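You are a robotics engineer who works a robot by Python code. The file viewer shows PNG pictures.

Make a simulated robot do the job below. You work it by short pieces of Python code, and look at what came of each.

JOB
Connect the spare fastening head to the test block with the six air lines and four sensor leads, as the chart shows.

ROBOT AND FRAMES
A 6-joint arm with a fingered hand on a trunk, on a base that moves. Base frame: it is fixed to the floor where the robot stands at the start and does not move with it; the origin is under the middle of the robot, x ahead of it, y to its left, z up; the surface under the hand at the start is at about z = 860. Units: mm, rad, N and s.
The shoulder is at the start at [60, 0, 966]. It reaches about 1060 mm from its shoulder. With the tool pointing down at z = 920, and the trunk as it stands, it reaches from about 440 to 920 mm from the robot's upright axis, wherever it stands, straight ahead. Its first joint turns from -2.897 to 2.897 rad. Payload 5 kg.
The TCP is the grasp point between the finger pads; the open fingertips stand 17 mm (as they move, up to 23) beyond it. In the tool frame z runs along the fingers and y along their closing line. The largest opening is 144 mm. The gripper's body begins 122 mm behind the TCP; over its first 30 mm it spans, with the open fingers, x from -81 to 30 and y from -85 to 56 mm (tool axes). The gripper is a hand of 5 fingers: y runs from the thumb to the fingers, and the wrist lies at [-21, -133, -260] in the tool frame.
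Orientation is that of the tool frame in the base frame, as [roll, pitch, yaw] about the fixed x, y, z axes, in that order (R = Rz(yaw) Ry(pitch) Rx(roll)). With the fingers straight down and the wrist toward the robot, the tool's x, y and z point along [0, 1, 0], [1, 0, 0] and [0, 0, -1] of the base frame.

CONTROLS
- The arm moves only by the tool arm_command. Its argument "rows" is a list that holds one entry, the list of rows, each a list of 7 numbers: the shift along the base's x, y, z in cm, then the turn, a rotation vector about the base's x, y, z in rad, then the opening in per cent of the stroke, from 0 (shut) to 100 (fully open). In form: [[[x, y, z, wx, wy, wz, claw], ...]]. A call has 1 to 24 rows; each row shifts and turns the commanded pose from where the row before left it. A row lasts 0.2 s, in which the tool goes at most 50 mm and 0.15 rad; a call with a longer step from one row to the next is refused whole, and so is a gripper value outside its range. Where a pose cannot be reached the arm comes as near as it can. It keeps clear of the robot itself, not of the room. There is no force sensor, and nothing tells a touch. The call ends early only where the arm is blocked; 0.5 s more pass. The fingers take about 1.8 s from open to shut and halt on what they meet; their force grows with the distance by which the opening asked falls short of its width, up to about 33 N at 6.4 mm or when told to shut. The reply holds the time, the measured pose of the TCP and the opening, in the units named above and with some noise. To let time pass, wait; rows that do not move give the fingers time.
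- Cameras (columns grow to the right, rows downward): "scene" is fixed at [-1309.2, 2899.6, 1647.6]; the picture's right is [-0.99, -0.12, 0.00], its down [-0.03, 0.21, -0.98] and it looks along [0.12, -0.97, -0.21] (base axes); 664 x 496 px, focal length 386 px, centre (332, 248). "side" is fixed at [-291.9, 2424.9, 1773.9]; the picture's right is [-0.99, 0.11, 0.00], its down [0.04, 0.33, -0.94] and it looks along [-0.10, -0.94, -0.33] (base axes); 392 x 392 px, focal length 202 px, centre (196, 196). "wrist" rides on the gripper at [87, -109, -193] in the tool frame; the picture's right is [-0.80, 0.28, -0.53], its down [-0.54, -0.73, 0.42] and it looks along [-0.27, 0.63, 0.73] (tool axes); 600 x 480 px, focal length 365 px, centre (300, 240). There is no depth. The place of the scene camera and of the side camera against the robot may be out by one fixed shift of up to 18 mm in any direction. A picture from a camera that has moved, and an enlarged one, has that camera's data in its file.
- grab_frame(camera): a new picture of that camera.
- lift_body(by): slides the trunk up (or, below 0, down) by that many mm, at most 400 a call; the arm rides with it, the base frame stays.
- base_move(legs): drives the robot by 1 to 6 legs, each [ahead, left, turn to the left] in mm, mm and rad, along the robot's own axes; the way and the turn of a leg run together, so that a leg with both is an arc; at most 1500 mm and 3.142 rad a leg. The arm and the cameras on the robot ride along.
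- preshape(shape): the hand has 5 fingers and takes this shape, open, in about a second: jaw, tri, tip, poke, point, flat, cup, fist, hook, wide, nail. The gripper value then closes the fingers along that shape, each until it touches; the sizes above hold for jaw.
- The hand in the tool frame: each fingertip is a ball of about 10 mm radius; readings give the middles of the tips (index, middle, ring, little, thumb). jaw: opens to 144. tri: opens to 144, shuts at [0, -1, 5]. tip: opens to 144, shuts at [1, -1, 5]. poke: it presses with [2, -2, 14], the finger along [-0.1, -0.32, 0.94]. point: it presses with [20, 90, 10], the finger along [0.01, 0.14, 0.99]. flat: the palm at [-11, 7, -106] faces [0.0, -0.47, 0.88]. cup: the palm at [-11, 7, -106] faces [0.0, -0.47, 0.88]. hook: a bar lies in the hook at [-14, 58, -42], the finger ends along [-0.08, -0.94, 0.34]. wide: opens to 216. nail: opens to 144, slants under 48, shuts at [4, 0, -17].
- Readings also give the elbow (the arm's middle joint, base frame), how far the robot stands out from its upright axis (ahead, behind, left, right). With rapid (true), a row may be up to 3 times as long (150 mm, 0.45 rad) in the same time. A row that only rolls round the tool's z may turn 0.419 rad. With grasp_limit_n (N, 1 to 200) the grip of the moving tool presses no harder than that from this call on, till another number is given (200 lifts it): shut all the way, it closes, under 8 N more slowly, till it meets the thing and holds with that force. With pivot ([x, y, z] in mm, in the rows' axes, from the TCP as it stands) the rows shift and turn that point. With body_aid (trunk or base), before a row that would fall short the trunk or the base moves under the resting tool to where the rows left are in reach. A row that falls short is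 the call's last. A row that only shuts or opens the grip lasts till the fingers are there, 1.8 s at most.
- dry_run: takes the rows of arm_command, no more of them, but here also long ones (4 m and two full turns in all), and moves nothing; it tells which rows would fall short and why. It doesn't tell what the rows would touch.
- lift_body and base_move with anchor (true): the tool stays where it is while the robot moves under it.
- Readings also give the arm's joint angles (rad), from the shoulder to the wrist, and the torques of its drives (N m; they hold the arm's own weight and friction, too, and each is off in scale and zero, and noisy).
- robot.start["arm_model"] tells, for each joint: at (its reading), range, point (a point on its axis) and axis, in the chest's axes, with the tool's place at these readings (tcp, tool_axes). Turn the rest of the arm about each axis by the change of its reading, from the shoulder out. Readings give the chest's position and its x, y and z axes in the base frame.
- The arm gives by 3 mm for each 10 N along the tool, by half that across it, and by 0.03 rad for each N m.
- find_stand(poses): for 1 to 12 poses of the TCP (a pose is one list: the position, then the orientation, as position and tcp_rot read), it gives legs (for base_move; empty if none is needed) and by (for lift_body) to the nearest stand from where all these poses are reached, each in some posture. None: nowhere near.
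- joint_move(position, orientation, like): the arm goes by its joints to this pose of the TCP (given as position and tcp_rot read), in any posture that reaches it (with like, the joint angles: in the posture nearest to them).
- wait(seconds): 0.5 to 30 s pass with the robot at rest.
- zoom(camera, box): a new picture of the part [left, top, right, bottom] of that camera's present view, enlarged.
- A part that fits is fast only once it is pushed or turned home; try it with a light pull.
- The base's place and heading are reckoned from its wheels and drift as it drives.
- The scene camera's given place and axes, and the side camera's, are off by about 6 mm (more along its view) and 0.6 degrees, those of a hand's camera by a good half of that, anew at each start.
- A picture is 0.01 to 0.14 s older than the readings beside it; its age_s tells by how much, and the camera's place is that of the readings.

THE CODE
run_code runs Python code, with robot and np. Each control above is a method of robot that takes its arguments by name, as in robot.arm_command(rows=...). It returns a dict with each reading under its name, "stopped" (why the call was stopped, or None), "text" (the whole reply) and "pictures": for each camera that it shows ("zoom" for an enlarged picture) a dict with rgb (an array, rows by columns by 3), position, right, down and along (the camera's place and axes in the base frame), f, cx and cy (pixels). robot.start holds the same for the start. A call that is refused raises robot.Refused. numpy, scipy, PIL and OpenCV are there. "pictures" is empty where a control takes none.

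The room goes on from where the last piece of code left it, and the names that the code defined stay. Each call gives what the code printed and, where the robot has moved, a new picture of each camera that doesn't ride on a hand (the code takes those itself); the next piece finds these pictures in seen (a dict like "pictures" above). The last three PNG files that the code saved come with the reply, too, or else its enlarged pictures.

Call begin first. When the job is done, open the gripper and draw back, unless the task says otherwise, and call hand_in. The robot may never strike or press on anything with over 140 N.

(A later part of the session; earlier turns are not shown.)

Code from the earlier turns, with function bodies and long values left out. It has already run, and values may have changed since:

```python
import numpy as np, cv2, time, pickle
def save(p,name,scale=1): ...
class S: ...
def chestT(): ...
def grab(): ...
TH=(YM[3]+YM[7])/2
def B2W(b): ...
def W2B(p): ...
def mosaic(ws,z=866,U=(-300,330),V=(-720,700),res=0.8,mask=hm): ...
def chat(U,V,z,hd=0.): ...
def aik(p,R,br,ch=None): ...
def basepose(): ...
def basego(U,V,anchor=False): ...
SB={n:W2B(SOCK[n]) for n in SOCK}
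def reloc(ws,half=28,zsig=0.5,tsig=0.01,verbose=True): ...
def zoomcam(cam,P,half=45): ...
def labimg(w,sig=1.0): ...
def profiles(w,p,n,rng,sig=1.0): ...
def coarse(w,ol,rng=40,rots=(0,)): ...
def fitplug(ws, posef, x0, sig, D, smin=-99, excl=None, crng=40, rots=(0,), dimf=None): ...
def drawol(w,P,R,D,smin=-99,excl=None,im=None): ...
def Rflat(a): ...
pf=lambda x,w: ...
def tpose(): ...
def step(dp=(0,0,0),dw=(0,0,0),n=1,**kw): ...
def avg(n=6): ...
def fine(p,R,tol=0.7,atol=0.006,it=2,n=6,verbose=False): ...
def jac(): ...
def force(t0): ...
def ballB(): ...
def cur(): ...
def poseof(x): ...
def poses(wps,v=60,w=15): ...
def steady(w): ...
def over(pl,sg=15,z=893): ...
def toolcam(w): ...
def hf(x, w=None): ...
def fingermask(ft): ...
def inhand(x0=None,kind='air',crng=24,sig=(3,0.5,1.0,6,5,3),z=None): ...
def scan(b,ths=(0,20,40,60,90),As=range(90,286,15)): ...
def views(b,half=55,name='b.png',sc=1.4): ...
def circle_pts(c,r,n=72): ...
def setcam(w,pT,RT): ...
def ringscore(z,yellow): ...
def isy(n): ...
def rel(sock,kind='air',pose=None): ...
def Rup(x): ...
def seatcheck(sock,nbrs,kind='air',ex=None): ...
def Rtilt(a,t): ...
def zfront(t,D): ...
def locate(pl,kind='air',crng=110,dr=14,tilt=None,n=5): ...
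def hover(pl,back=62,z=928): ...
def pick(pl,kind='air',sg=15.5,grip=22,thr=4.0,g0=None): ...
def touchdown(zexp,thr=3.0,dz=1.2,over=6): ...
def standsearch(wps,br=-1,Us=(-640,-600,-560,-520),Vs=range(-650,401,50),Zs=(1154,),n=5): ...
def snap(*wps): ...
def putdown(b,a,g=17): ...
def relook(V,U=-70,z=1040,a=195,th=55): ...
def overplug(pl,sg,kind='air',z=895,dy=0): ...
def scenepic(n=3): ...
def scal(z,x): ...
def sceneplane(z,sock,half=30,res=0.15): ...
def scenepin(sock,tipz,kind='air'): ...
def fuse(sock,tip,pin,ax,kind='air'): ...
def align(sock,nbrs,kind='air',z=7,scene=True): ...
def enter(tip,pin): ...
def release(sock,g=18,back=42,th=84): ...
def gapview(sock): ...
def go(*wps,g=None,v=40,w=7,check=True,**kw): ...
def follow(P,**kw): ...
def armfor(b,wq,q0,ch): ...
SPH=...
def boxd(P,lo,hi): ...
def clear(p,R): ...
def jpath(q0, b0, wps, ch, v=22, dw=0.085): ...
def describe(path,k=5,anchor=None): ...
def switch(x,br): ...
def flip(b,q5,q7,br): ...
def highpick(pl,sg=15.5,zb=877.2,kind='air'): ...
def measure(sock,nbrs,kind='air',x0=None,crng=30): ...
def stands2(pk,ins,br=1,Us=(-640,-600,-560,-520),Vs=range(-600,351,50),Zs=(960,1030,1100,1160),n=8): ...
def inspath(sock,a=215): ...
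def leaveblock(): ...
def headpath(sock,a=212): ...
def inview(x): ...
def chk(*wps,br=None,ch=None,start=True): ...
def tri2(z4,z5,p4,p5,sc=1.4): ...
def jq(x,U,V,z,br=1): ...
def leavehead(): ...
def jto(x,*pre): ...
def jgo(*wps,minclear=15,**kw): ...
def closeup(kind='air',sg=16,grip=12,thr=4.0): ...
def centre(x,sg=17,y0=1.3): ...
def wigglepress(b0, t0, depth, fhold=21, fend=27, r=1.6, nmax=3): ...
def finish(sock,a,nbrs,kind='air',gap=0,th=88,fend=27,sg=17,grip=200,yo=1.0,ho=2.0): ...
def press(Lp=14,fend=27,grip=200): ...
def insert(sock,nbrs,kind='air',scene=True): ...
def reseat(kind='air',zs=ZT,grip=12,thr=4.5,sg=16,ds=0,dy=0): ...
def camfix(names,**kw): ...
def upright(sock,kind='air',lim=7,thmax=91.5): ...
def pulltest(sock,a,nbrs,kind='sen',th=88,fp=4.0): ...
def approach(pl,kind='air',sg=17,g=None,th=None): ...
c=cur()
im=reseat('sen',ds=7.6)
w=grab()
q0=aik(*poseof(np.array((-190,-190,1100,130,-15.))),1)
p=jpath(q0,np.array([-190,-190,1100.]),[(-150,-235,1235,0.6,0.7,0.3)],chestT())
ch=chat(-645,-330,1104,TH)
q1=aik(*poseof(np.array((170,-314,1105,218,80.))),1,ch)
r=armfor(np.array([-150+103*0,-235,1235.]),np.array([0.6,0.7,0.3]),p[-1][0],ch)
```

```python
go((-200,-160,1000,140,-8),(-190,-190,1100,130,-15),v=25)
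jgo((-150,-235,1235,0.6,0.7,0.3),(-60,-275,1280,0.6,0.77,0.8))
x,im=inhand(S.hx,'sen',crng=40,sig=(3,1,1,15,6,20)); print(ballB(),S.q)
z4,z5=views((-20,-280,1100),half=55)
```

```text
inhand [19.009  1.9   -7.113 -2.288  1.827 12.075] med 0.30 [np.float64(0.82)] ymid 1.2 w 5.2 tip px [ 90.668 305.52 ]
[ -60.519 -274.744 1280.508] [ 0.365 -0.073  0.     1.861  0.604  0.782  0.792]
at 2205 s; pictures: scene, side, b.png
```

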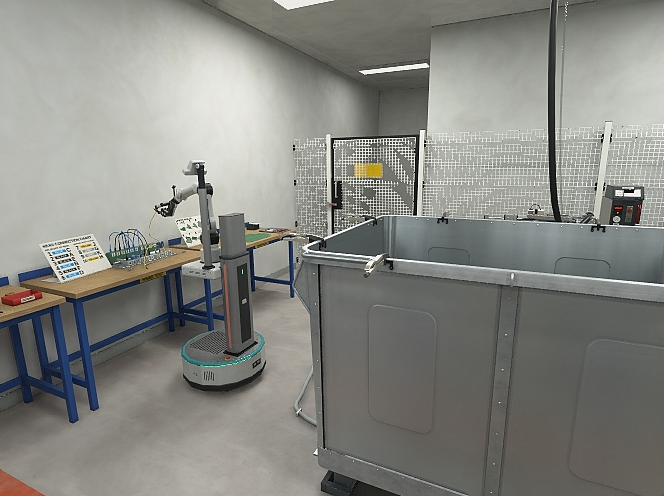

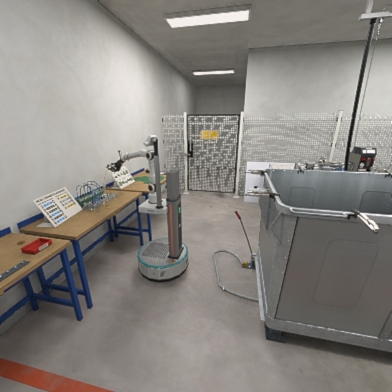

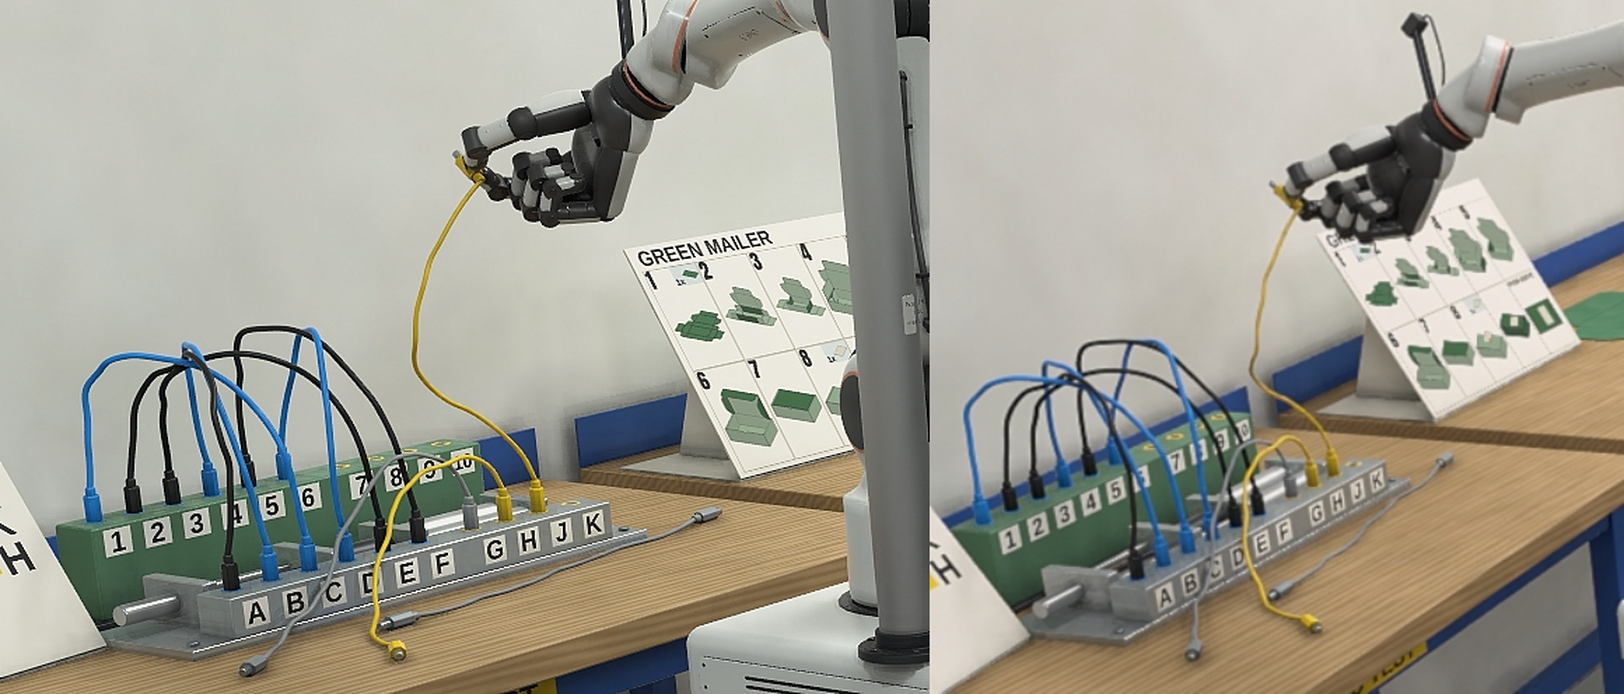

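```python
basego(-645,-330,anchor=True); avg(3); print(ballB(),S.q,S.w,chestT()[:3,3] if hasattr(chestT(),'shape') else chestT())
sV=-274
q1=aik(*poseof(np.array((170,sV-40,1105,218,80.))),1); print(q1)
wps=[(-10,-288,1295,0.6,0.8,1.1),(100,sV-7,1275,0.65,1.1,1.9),(172,sV-47,1175,0.65,1.55,2.45),(170,sV-40,1105,*q1[4:])]
describe(jpath(S.q,ballB(),wps,chestT()),4,'J')
```

```text
base (array([-646.564, -330.428]), np.float64(-0.01434444138962182))
[ -60.665 -273.747 1281.877] [ 0.042 -0.459  0.     2.196  0.284  0.606  1.354] 4.9 (array([ -55.9,   43.7, 1105.2]), array([[ 0.949,  0.316,  0.   ],
       [-0.316,  0.949,  0.   ],
       [-0.   , -0.   ,  1.   ]]))
[0.283 0.916 0.    0.852 0.519 1.936 2.624]
[ -48. -277. 1285.] pin [ 0.82 -0.12  0.56] y [ 0.39 -0.6  -0.7 ] q [ 0.08 -0.4   2.15  0.36  0.65  1.29] head 305 L 345
[   1. -287. 1293.] pin [ 0.86 -0.28  0.44] y [ 0.32 -0.39 -0.87] q [ 0.17 -0.22  1.99  0.6   0.83  1.18] head 304 L 348
[  45. -285. 1285.] pin [ 0.86 -0.49  0.13] y [ 0.09 -0.11 -0.99] q [ 0.16 -0.07  1.85  0.62  0.95  1.5 ] wall 277 L 348
[  89. -282. 1277.] pin [ 0.77 -0.6  -0.22] y [-0.12  0.2  -0.97] q [0.16 0.09 1.68 0.64 1.07 1.82] wall 234 L 355
[ 131. -298. 1232.] pin [ 0.54 -0.54 -0.64] y [-0.36  0.54 -0.76] q [0.21 0.31 1.48 0.65 1.29 2.14] wall 181 L 330
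[ 172. -321. 1175.] pin [ 0.2  -0.32 -0.93] y [-0.49  0.79 -0.38] q [0.26 0.6  1.19 0.65 1.55 2.45] wall 132 L 303
[ 170. -315. 1119.] pin [-0.07 -0.14 -0.99] y [-0.6   0.8  -0.07] q [0.28 0.85 0.93 0.54 1.86 2.59] wall 126 L 263
[ 170. -314. 1105.] pin [-0.14 -0.11 -0.98] y [-0.62  0.79 -0.  ] q [0.28 0.92 0.85 0.52 1.94 2.62] wall 126 L 253
at 2210 s; pictures: scene, side
```

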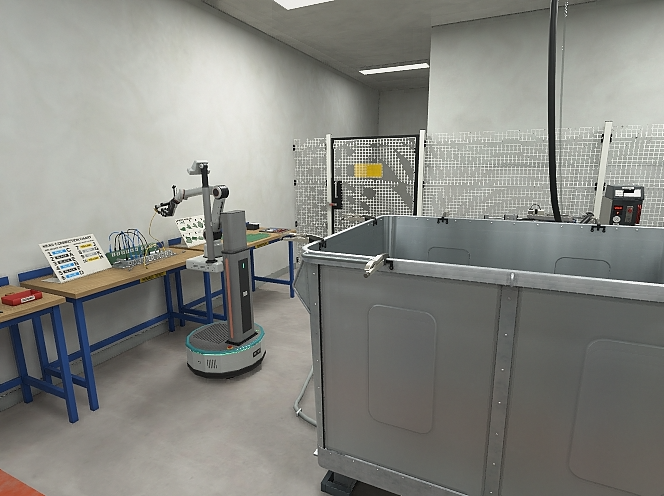

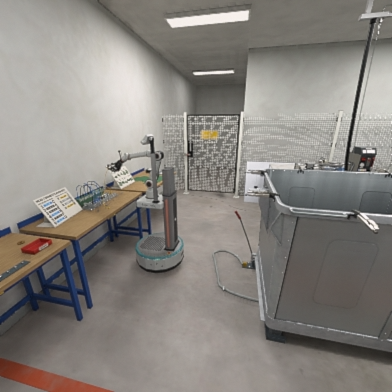

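```python
avg(4); x,im=inhand(S.hx,'sen',crng=40,sig=(3,1,1,15,6,20)); print(S.ft); w=grab(); 
z=zoomcam('scene',B2W(ballB()),14)
save(np.hstack([im,cv2.resize(z['rgb'],(640,480))]),'a.png')
```

```text
inhand [19.273  1.988 -7.257 -2.73   2.105 12.124] med 0.35 [np.float64(0.83)] ymid 1.2 w 4.9 tip px [ 87.746 306.003]
[[   5.5   12.3  -15.7]
 [ -11.9   -3.4  -81.9]
 [ -35.8   -6.2  -91.8]
 [ -51.4   -7.9 -100. ]
 [   3.1  -14.8  -17.9]]
at 2212 s; pictures: scene, side, a.png
```

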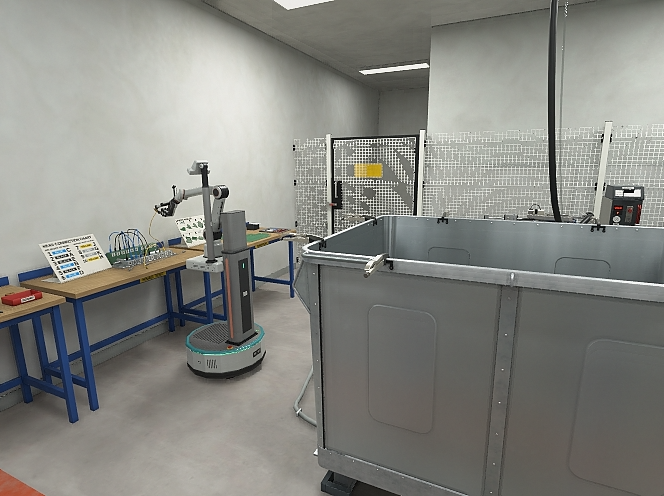

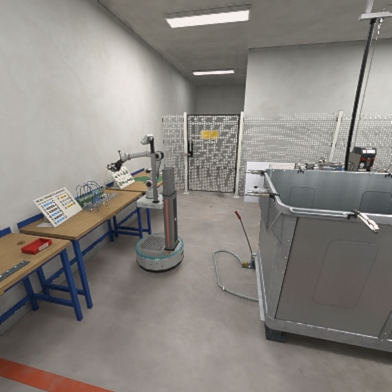

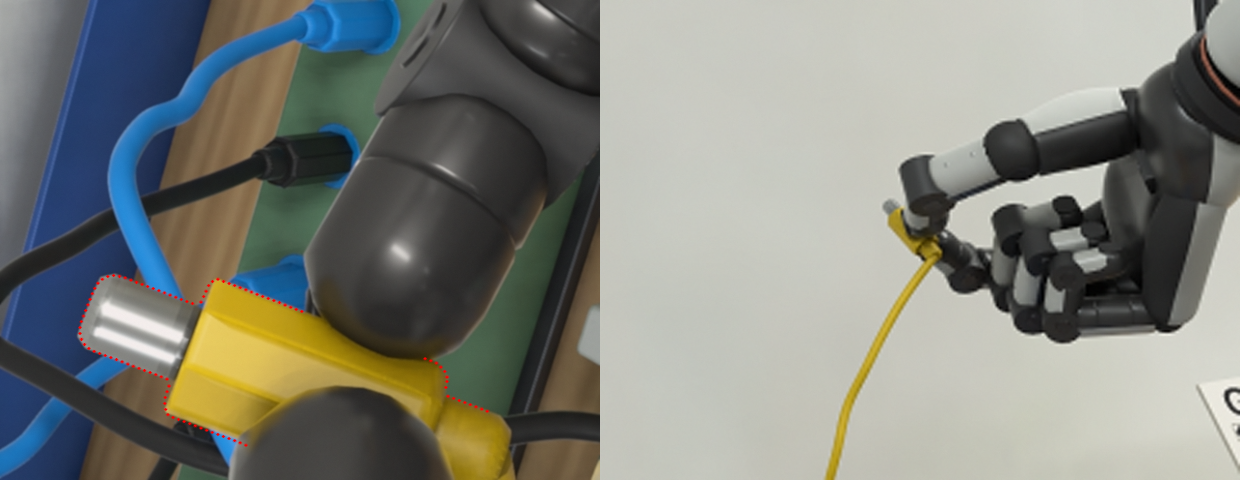

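```python
jgo(*wps); avg(3); w=steady(grab()); reloc([w]); x,im=inhand(S.hx,'sen',crng=40,sig=(3,1,1,15,6,20)); save(np.hstack([im,w['rgb']]),'a.png'); z4,z5=views((90,-300,1080),half=45)
```

```text
reloc ['7', '8', '9'] shift [ 1.462  4.75  -0.032] dth 0.0047 rms px 0.05
inhand [19.344  1.419 -8.16  -3.361  1.332 13.327] med 0.36 [np.float64(0.85)] ymid 1.2 w 4.9 tip px [ 88.653 303.212]
at 2220 s; pictures: scene, side, a.png, b.png
```

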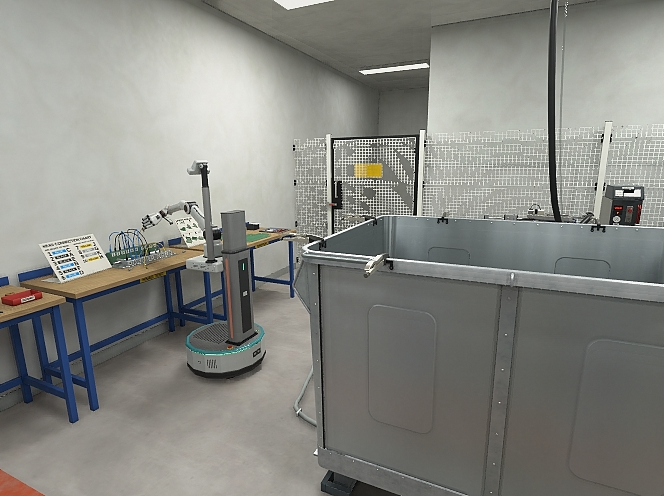

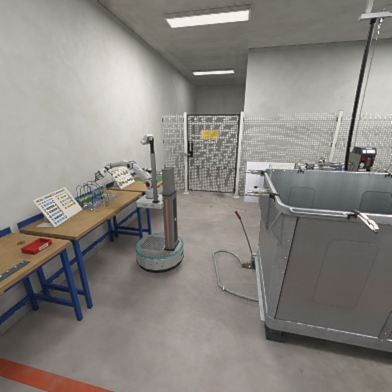

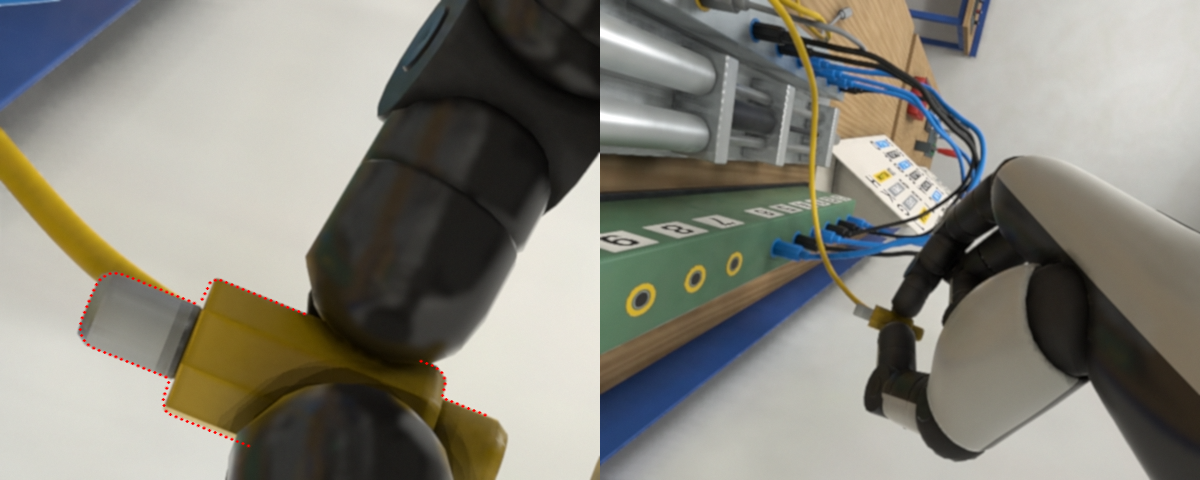

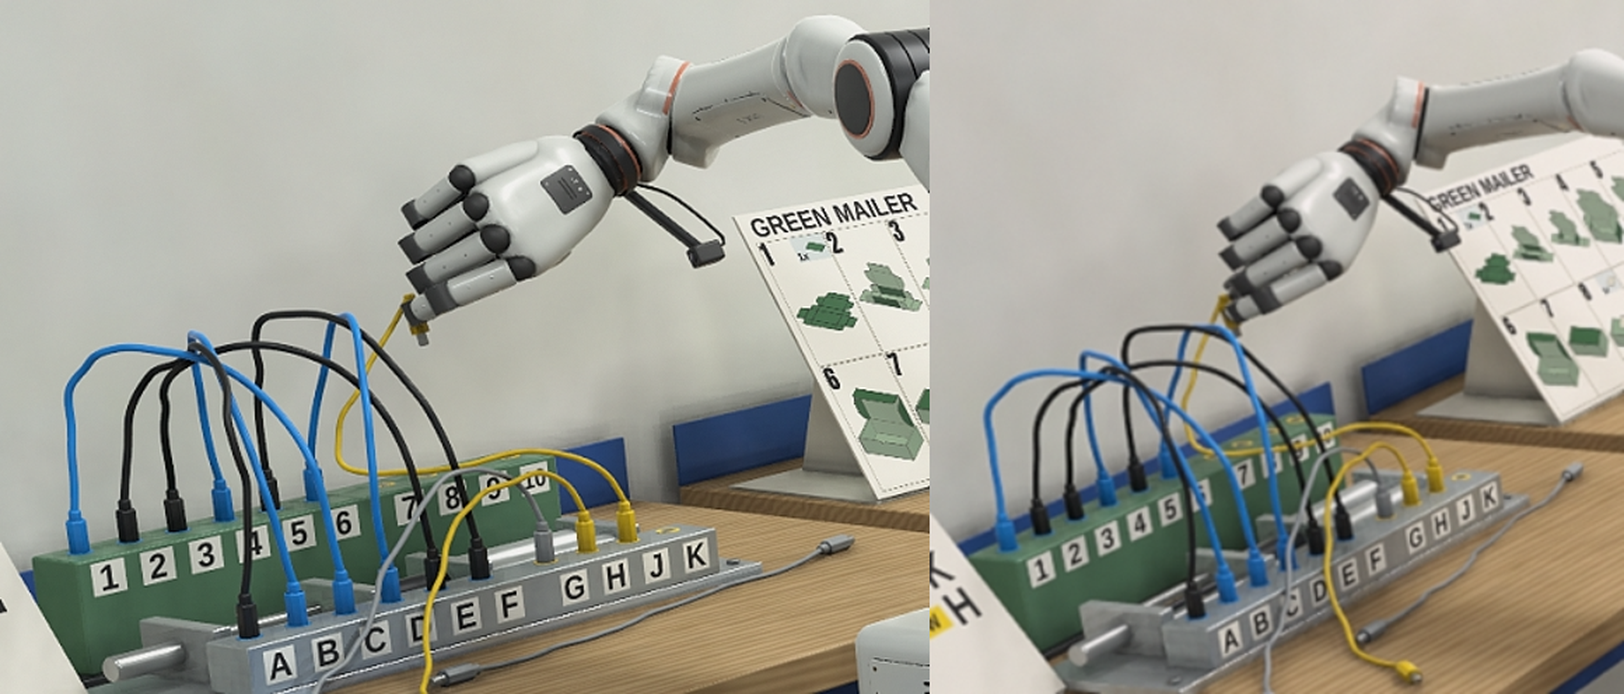

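```python
s=SB['7']; go((s[0]-5,s[1]-25,s[2]+90,216,88),(s[0]-5,s[1]-3,s[2]+68,215,90),v=15); avg(2); w=steady(grab()); save(w['rgb'],'a.png',1.6); z4,z5=views((120,-280,1000),half=30)
```

```text
at 2222 s; pictures: scene, side, a.png, b.png
```

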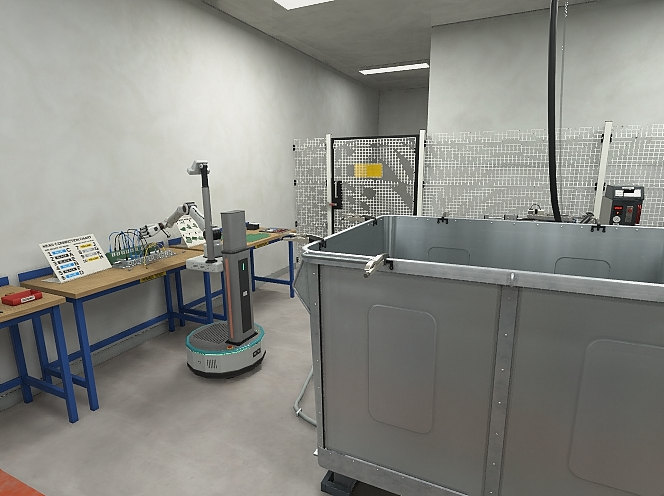

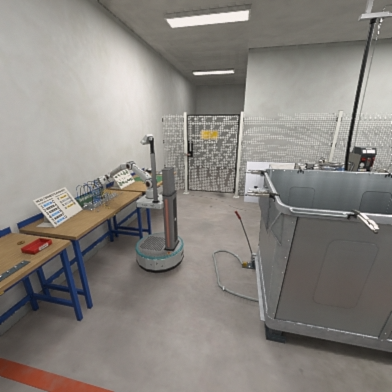

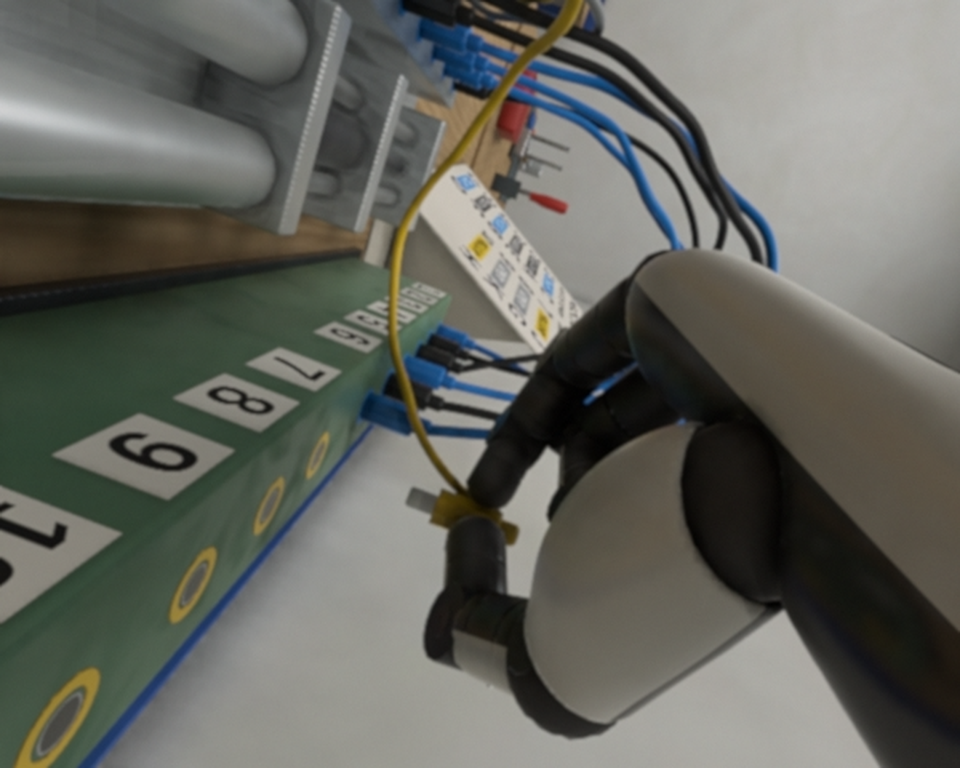

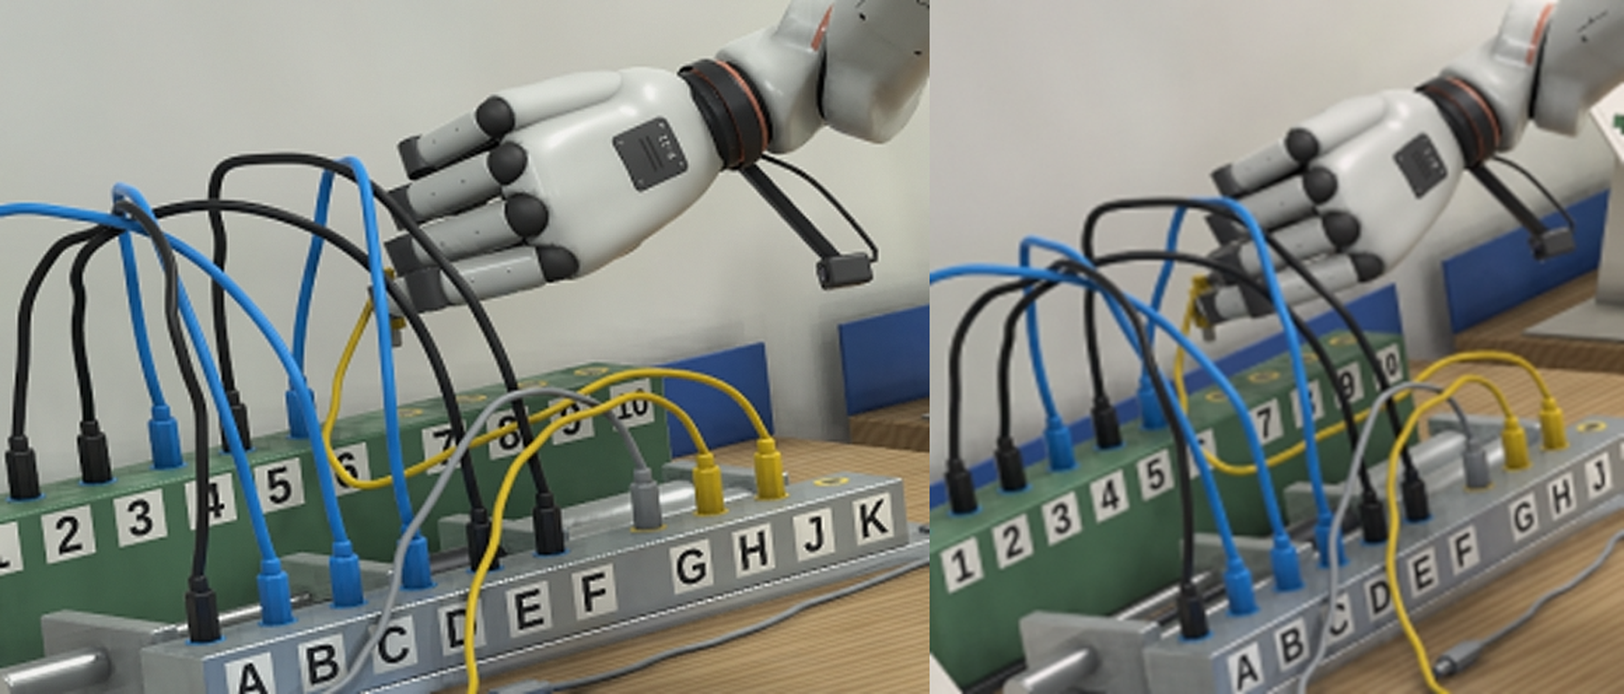

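```python
ok=insert('7',['7','8','9'],'sen'); print(ok,cur())
```

```text
inhand [19.019  1.661 -8.461 -1.902  1.581 12.785] med 0.49 [np.float64(0.92)] ymid 1.2 w 5.2 tip px [ 89.698 309.171]
camfix [('7', np.float32(0.86)), ('8', np.float32(0.85)), ('9', np.float32(0.86))] cam shift [-0.914 -0.231  0.183] rot [-0.334  0.433 -1.035] med 0.24 bias 1.09
tip rel [ 2.009  0.004 37.897] pinch axis pt [ 2.531  1.054 67.893] tilt 2.2 axis [-0.017 -0.035 -0.999]
tip rel [ 2.009  0.004 37.897] pinch axis pt [ 2.531  1.054 67.893] tilt 2.2 axis [-0.017 -0.035 -0.999]
upright -> [214.92   91.491]
inhand [19.025  1.684 -8.397 -2.236  1.734 12.98 ] med 0.60 [np.float64(0.85)] ymid 1.2 w 5.2 tip px [ 89.659 309.047]
camfix [('7', np.float32(0.91)), ('8', np.float32(0.92)), ('9', np.float32(0.92))] cam shift [ 0.373 -1.021  0.965] rot [ 0.323  1.12  -0.388] med 0.27 bias 1.09
tip rel [ 1.369 -0.428 37.4  ] pinch axis pt [ 1.59  -0.011 67.421] tilt 0.9 axis [-0.007 -0.014 -1.   ]
tip rel [ 1.369 -0.428 37.4  ] pinch axis pt [ 1.59  -0.011 67.421] tilt 0.9 axis [-0.007 -0.014 -1.   ]
inhand [19.028  1.592 -8.516 -2.192  1.544 13.029] med 0.54 [np.float64(0.87)] ymid 1.2 w 5.2 tip px [ 89.908 308.52 ]
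camfix [('7', np.float32(0.74)), ('8', np.float32(0.76)), ('9', np.float32(0.8))] cam shift [-0.102 -0.64   0.517] rot [ 2.189  2.246 -0.268] med 0.31 bias 0.76
tip rel [ 0.238 -0.278  7.433] pinch axis pt [ 0.598  0.031 37.457] tilt 0.9 axis [-0.012 -0.01  -1.   ]
scene: pin at 0.45 mm (score 33) along [-0.612 -0.79 ]
  range correction -0.5
fused tip [ 0.018 -0.681  7.433]
enter  [-0.5 F0.8] [-1.9 F3.8] [-3.4 F5.7] [-4.1 F6.4] [-4.5 F6.6] w 3.8 ok True
wiggle  [-6.0 F10] [-7.1 F12] [-8.2 F16] [-10.7 F12] [-11.9 F15] [-12.1 F20] [-13.1 F22] W (-13.4 -3,-2,22) (-13.4 -4,-3,20) (-13.4 -10,-1,20) (-13.5 -10,0,23) (-13.5 -8,-1,23) [-13.5 F24] [-13.7 F27]
w 1.6
True [ 154.15  -318.084  985.164  214.714   84.286]
at 2254 s; pictures: scene, side, a.png, c.png
```

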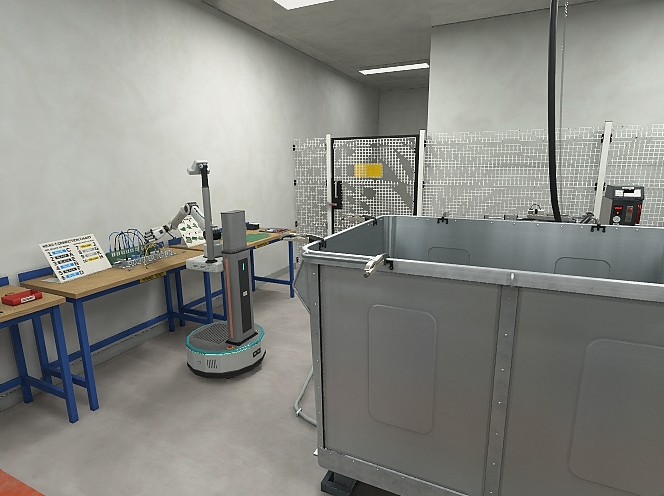

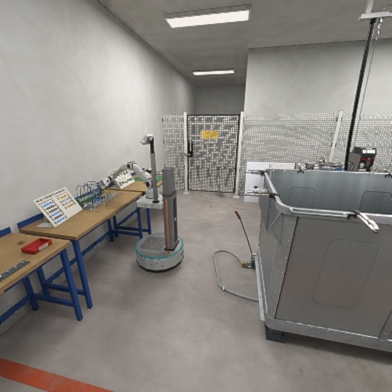

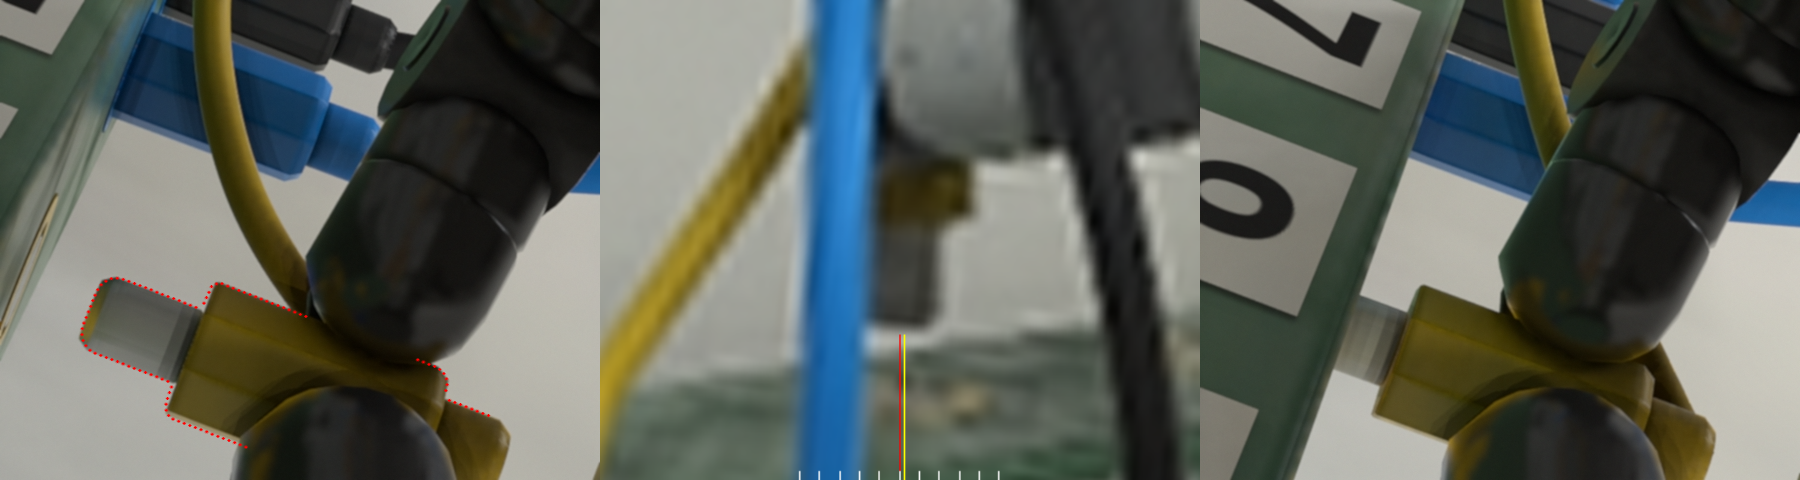

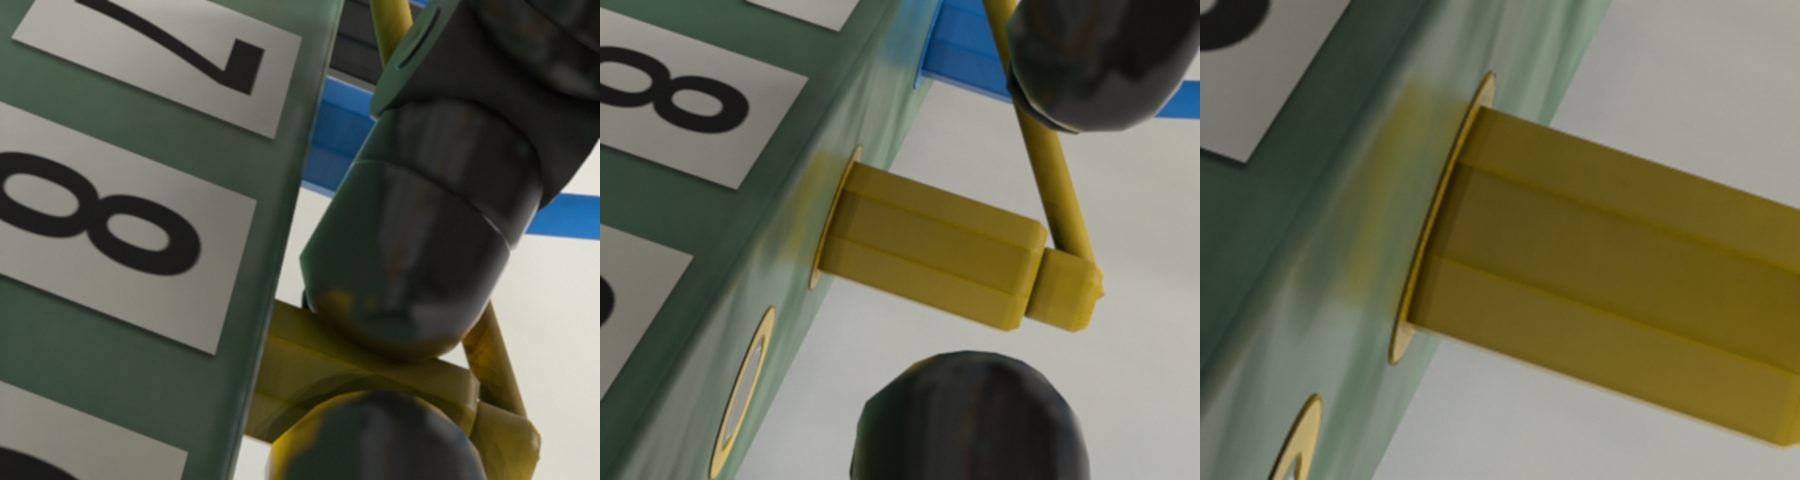

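```python
leaveblock(); avg(1); w=steady(grab()); save(w['rgb'],'a.png',1.6); z4,z5=views((40,-240,960),half=45); print(cur(),S.q)
```

```text
[ 105.196 -468.464 1138.428  215.482   69.79 ] [0.476 0.923 0.    0.675 0.15  2.316 2.567]
at 2257 s; pictures: scene, side, a.png, b.png
```

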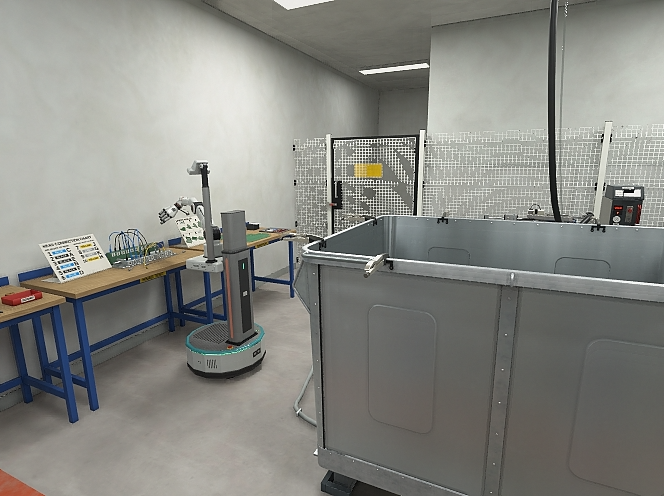

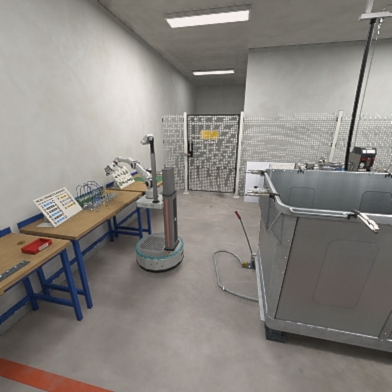

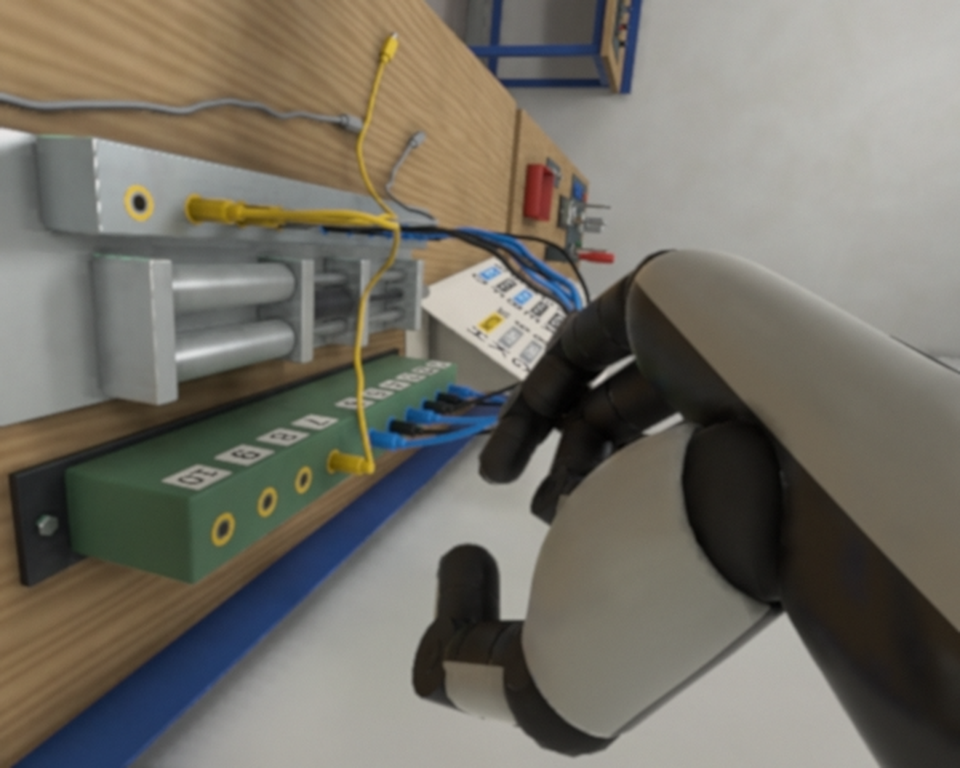

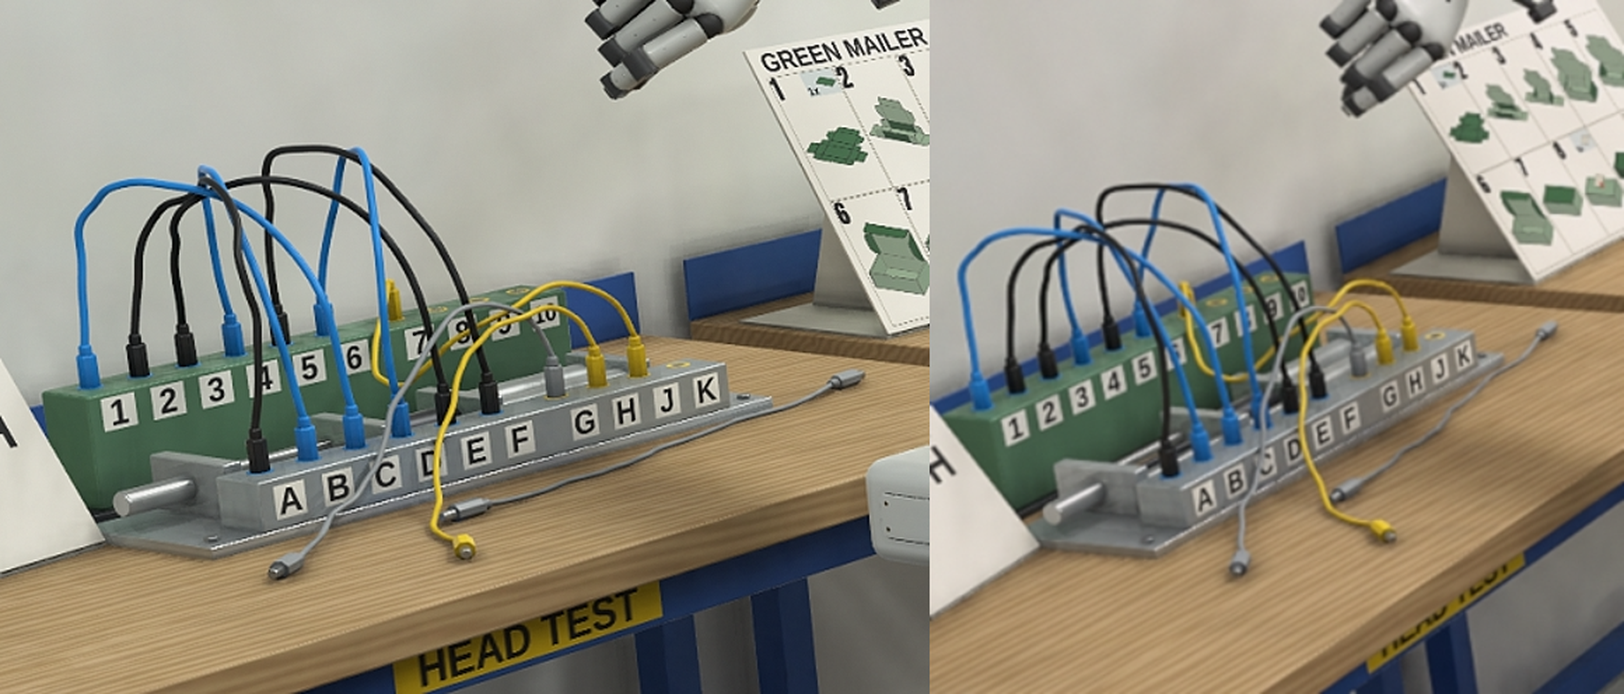

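```python
for bu,bv in [(-700,-100),(-700,-30),(-720,-60),(-700,-160)]:
    print(bu,bv,[jq(x,bu,bv,1104) for x in [(-115,77,872,115,-3),(-96,36,928,115,0),(-120,40,1040,115,0),(-190,-90,1100,130,-15)]])
describe(jpath(S.q,ballB(),[(20,-400,1270,0.5,1.2,1.5),(-60,-330,1290,0.5,0.8,0.2)],chestT()),5)
```

```text
-700 -100 [(array([-0.03,  0.46,  2.09,  1.3 ,  0.64, -1.73]), np.float64(0.48)), (array([ 0.03,  0.36,  2.03,  1.01,  0.68, -1.5 ]), np.float64(0.53)), (array([ 0.03,  0.12,  2.03,  0.69,  0.83, -1.19]), np.float64(0.53)), (array([ 0.41,  0.21,  1.85,  0.35,  1.66, -1.7 ]), np.float64(0.72))]
-700 -30 [(array([ 0.12,  0.47,  2.08,  1.16,  0.74, -1.77]), np.float64(0.49)), (array([ 0.18,  0.38,  2.01,  0.92,  0.8 , -1.59]), np.float64(0.56)), (array([ 0.18,  0.13,  2.01,  0.65,  0.95, -1.34]), np.float64(0.56)), (array([ 0.53,  0.29,  1.74,  0.24,  1.8 , -1.82]), np.float64(0.83))]
-720 -60 [(array([ 0.05,  0.5 ,  2.02,  1.18,  0.7 , -1.71]), np.float64(0.55)), (array([ 0.11,  0.41,  1.96,  0.93,  0.76, -1.52]), np.float64(0.61)), (array([ 0.11,  0.17,  1.96,  0.66,  0.9 , -1.26]), np.float64(0.6)), (array([ 0.47,  0.3 ,  1.73,  0.3 ,  1.74, -1.74]), np.float64(0.84))]
-700 -160 [(array([-0.16,  0.47,  2.07,  1.41,  0.56, -1.68]), np.float64(0.5)), (array([-0.09,  0.36,  2.03,  1.08,  0.59, -1.42]), np.float64(0.54)), (array([-0.11,  0.12,  2.03,  0.7 ,  0.72, -1.04]), np.float64(0.54)), (array([ 0.3 ,  0.15,  1.92,  0.44,  1.55, -1.6 ]), np.float64(0.65))]
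[  99. -464. 1148.] pin [-0.2  -0.24 -0.95] y [-0.6   0.79 -0.08] q [0.48 0.83 0.8  0.18 2.24 2.49] block 188 
[  69. -439. 1195.] pin [ 0.29 -0.48 -0.83] y [-0.58  0.6  -0.55] q [0.46 0.45 1.29 0.3  1.84 2.11] wall 231 
[  38. -415. 1242.] pin [ 0.68 -0.62 -0.38] y [-0.31  0.24 -0.92] q [0.42 0.13 1.63 0.42 1.44 1.73] head 266 
[  10. -391. 1273.] pin [ 0.85 -0.51  0.12] y [ 0.03 -0.18 -0.98] q [ 0.38 -0.08  1.84  0.5   1.15  1.34] head 292 
[ -15. -369. 1279.] pin [ 0.88 -0.17  0.43] y [ 0.31 -0.48 -0.82] q [ 0.36 -0.18  1.93  0.5   1.02  0.93] head 298 
[ -40. -347. 1285.] pin [0.77 0.25 0.58] y [ 0.59 -0.63 -0.5 ] q [ 0.32 -0.28  2.01  0.5   0.9   0.52] head 310 
[ -60. -330. 1290.] pin [0.6  0.59 0.54] y [ 0.77 -0.61 -0.19] q [ 0.27 -0.36  2.06  0.5   0.8   0.2 ] head 334
at 2257 s; pictures: none, as the robot has not moved
```

```python
jgo((20,-400,1270,0.5,1.2,1.5),(-70,-330,1290,0.5,0.8,0.1))
basego(-715,-70); avg(2); print(ballB())
jto((-140,10,1060,115,0),(-150,-30,1200,0.6,0.85,-0.6)); avg(2); w=steady(grab()); reloc([w]); save(w['rgb'],'a.png',1.6); save(mosaic([w],V=(-250,250),U=(-300,60),res=0.5),'b.png')
```

```text
base (array([-716.391,  -67.686]), np.float64(-0.015053028204505992))
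[-137.099  -60.355 1292.98 ]
reloc: too few rings 0
at 2273 s; pictures: scene, side, a.png, b.png
```

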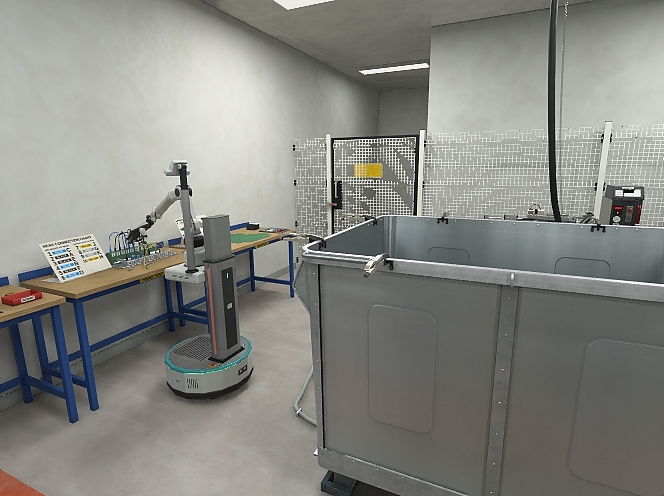

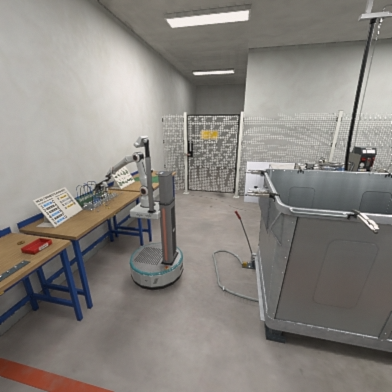

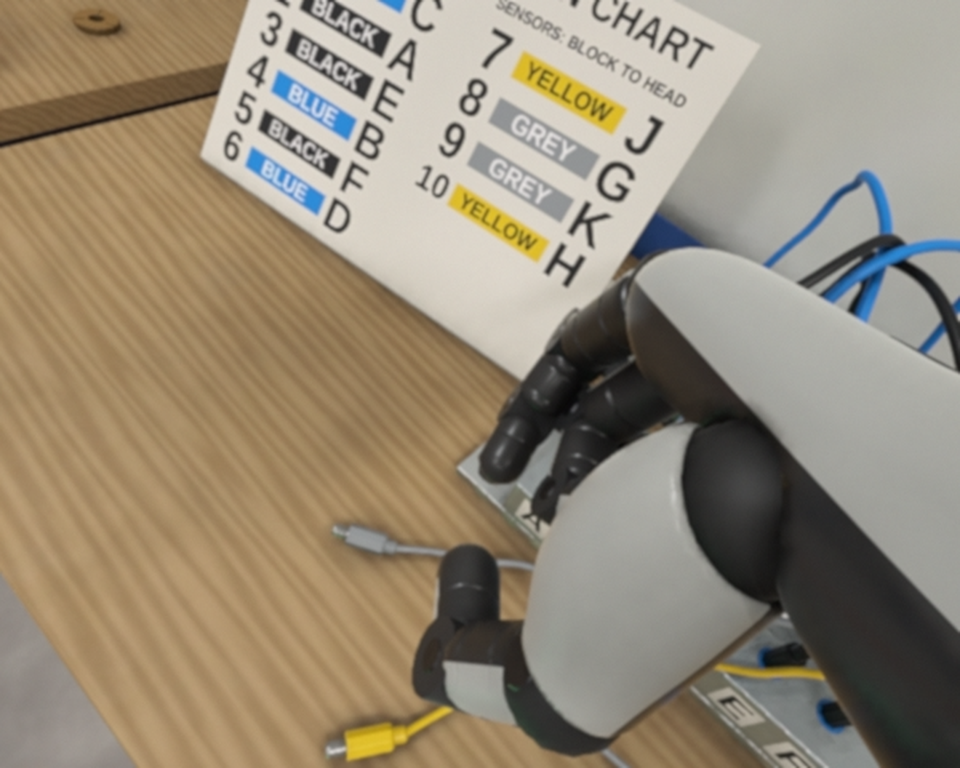

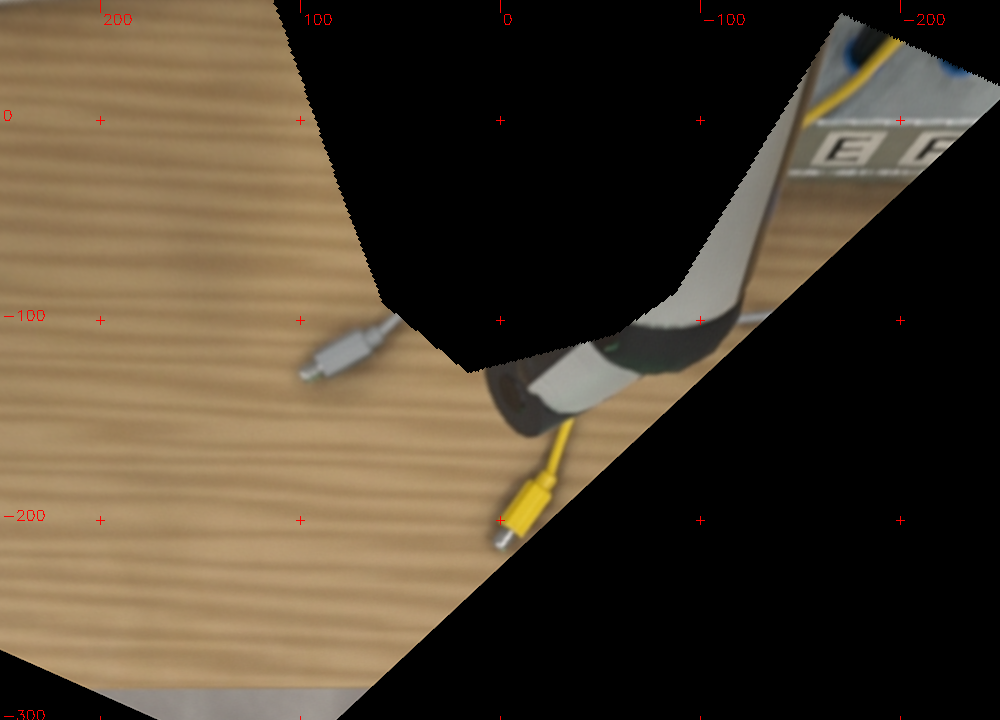

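```python
def archclear(x):
    p,R=poseof(np.array(x,float)); P=W2B(p+SPH[:,:3]@R.T); r=SPH[:,3]
    return round((boxd(P,[-8,-215,900],[190,8,1150])-r).min())
pl=np.array([-123,90,868,118.,0])
for x in [hover(pl),hover(pl,45),(-115.5,76,886,118,-3),(-115.5,76,872,118,-3)]: print(x,archclear(x),{k:round(v) for k,v in clear(*poseof(np.array(x,float))).items()})
```

```text
(np.float64(-93.89276310727476), np.float64(35.25724924274653), 928, np.float64(118.0), 0) -16 {'chart': 138, 'block': 155, 'head': 18, 'table': 56, 'wall': 325}
(np.float64(-101.8737796746349), np.float64(50.26735832134829), 928, np.float64(118.0), 0) -10 {'chart': 141, 'block': 163, 'head': 20, 'table': 56, 'wall': 333}
(-115.5, 76, 886, 118, -3) 2 {'chart': 126, 'block': 172, 'head': 4, 'table': 14, 'wall': 345}
(-115.5, 76, 872, 118, -3) 2 {'chart': 123, 'block': 172, 'head': 4, 'table': 0, 'wall': 345}
at 2273 s; pictures: none, as the robot has not moved
```

```python
for a in [118,112,106,100]:
    x=(-115.5,76,872,a,-3); p,R=poseof(np.array(x,float)); P=W2B(p+SPH[:,:3]@R.T); r=SPH[:,3]
    d=boxd(P,[-8,-215,900],[190,8,1150])-r; i=d.argmin(); d2=boxd(P,[-22,-425,860],[125,70,913])-r; j=d2.argmin()
    print(a,round(d[i]),P[i].round(),r[i],SPH[i],'| head',round(d2[j]),P[j].round(),r[j],SPH[j])
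print(SPH)
```

```text
118 2 [-26.   4. 933.] 16.0 [ -70.   45. -115.   16.] | head 4 [-40.  19. 891.] 14.0 [-68.  40. -68.  14.]
112 10 [-34.  -5. 933.] 16.0 [ -70.   45. -115.   16.] | head 8 [-34.  -5. 933.] 16.0 [ -70.   45. -115.   16.]
106 19 [-43. -13. 933.] 16.0 [ -70.   45. -115.   16.] | head 13 [-43. -13. 933.] 16.0 [ -70.   45. -115.   16.]
100 29 [-53. -20. 933.] 16.0 [ -70.   45. -115.   16.] | head 21 [-55.  74. 902.] 13.0 [  4.  59. -50.  13.]
[[   4.   15.  -17.   11.]
 [   3.  -16.  -18.   11.]
 [   4.   41.  -23.   12.]
 [   4.   59.  -50.   13.]
 [  12.   48. -113.   16.]
 [   2.  -51.  -27.   14.]
 [   3.  -52.  -75.   16.]
 [   3.  -35. -110.   27.]
 [ -20.   50.  -45.   14.]
 [ -20.    8.  -45.   14.]
 [ -46.   45.  -53.   14.]
 [ -68.   40.  -68.   14.]
 [ -70.   45. -115.   16.]
 [ -40.   45. -115.   16.]
 [ -25.   10. -135.   32.]
 [ -25.  -35. -160.   42.]
 [ -21.  -80. -195.   42.]
 [ -21. -133. -260.   60.]
 [  88. -112. -205.   26.]
 [  50.  -98. -198.   12.]]
at 2273 s; pictures: none, as the robot has not moved
```

```python
x=(-122,45,935,104,0); print(archclear(x)); go((-130,35,990,106,0),x,v=25)
pl,im0,w=locate(pl,'sen',tilt=0); save(np.hstack([im0,w['rgb']]),'a.png')
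```

```text
30
plug [-123.229   88.277  867.799  118.523    1.1  ] med 0.17 [np.float64(0.94)]
at 2276 s; pictures: scene, side, a.png
```

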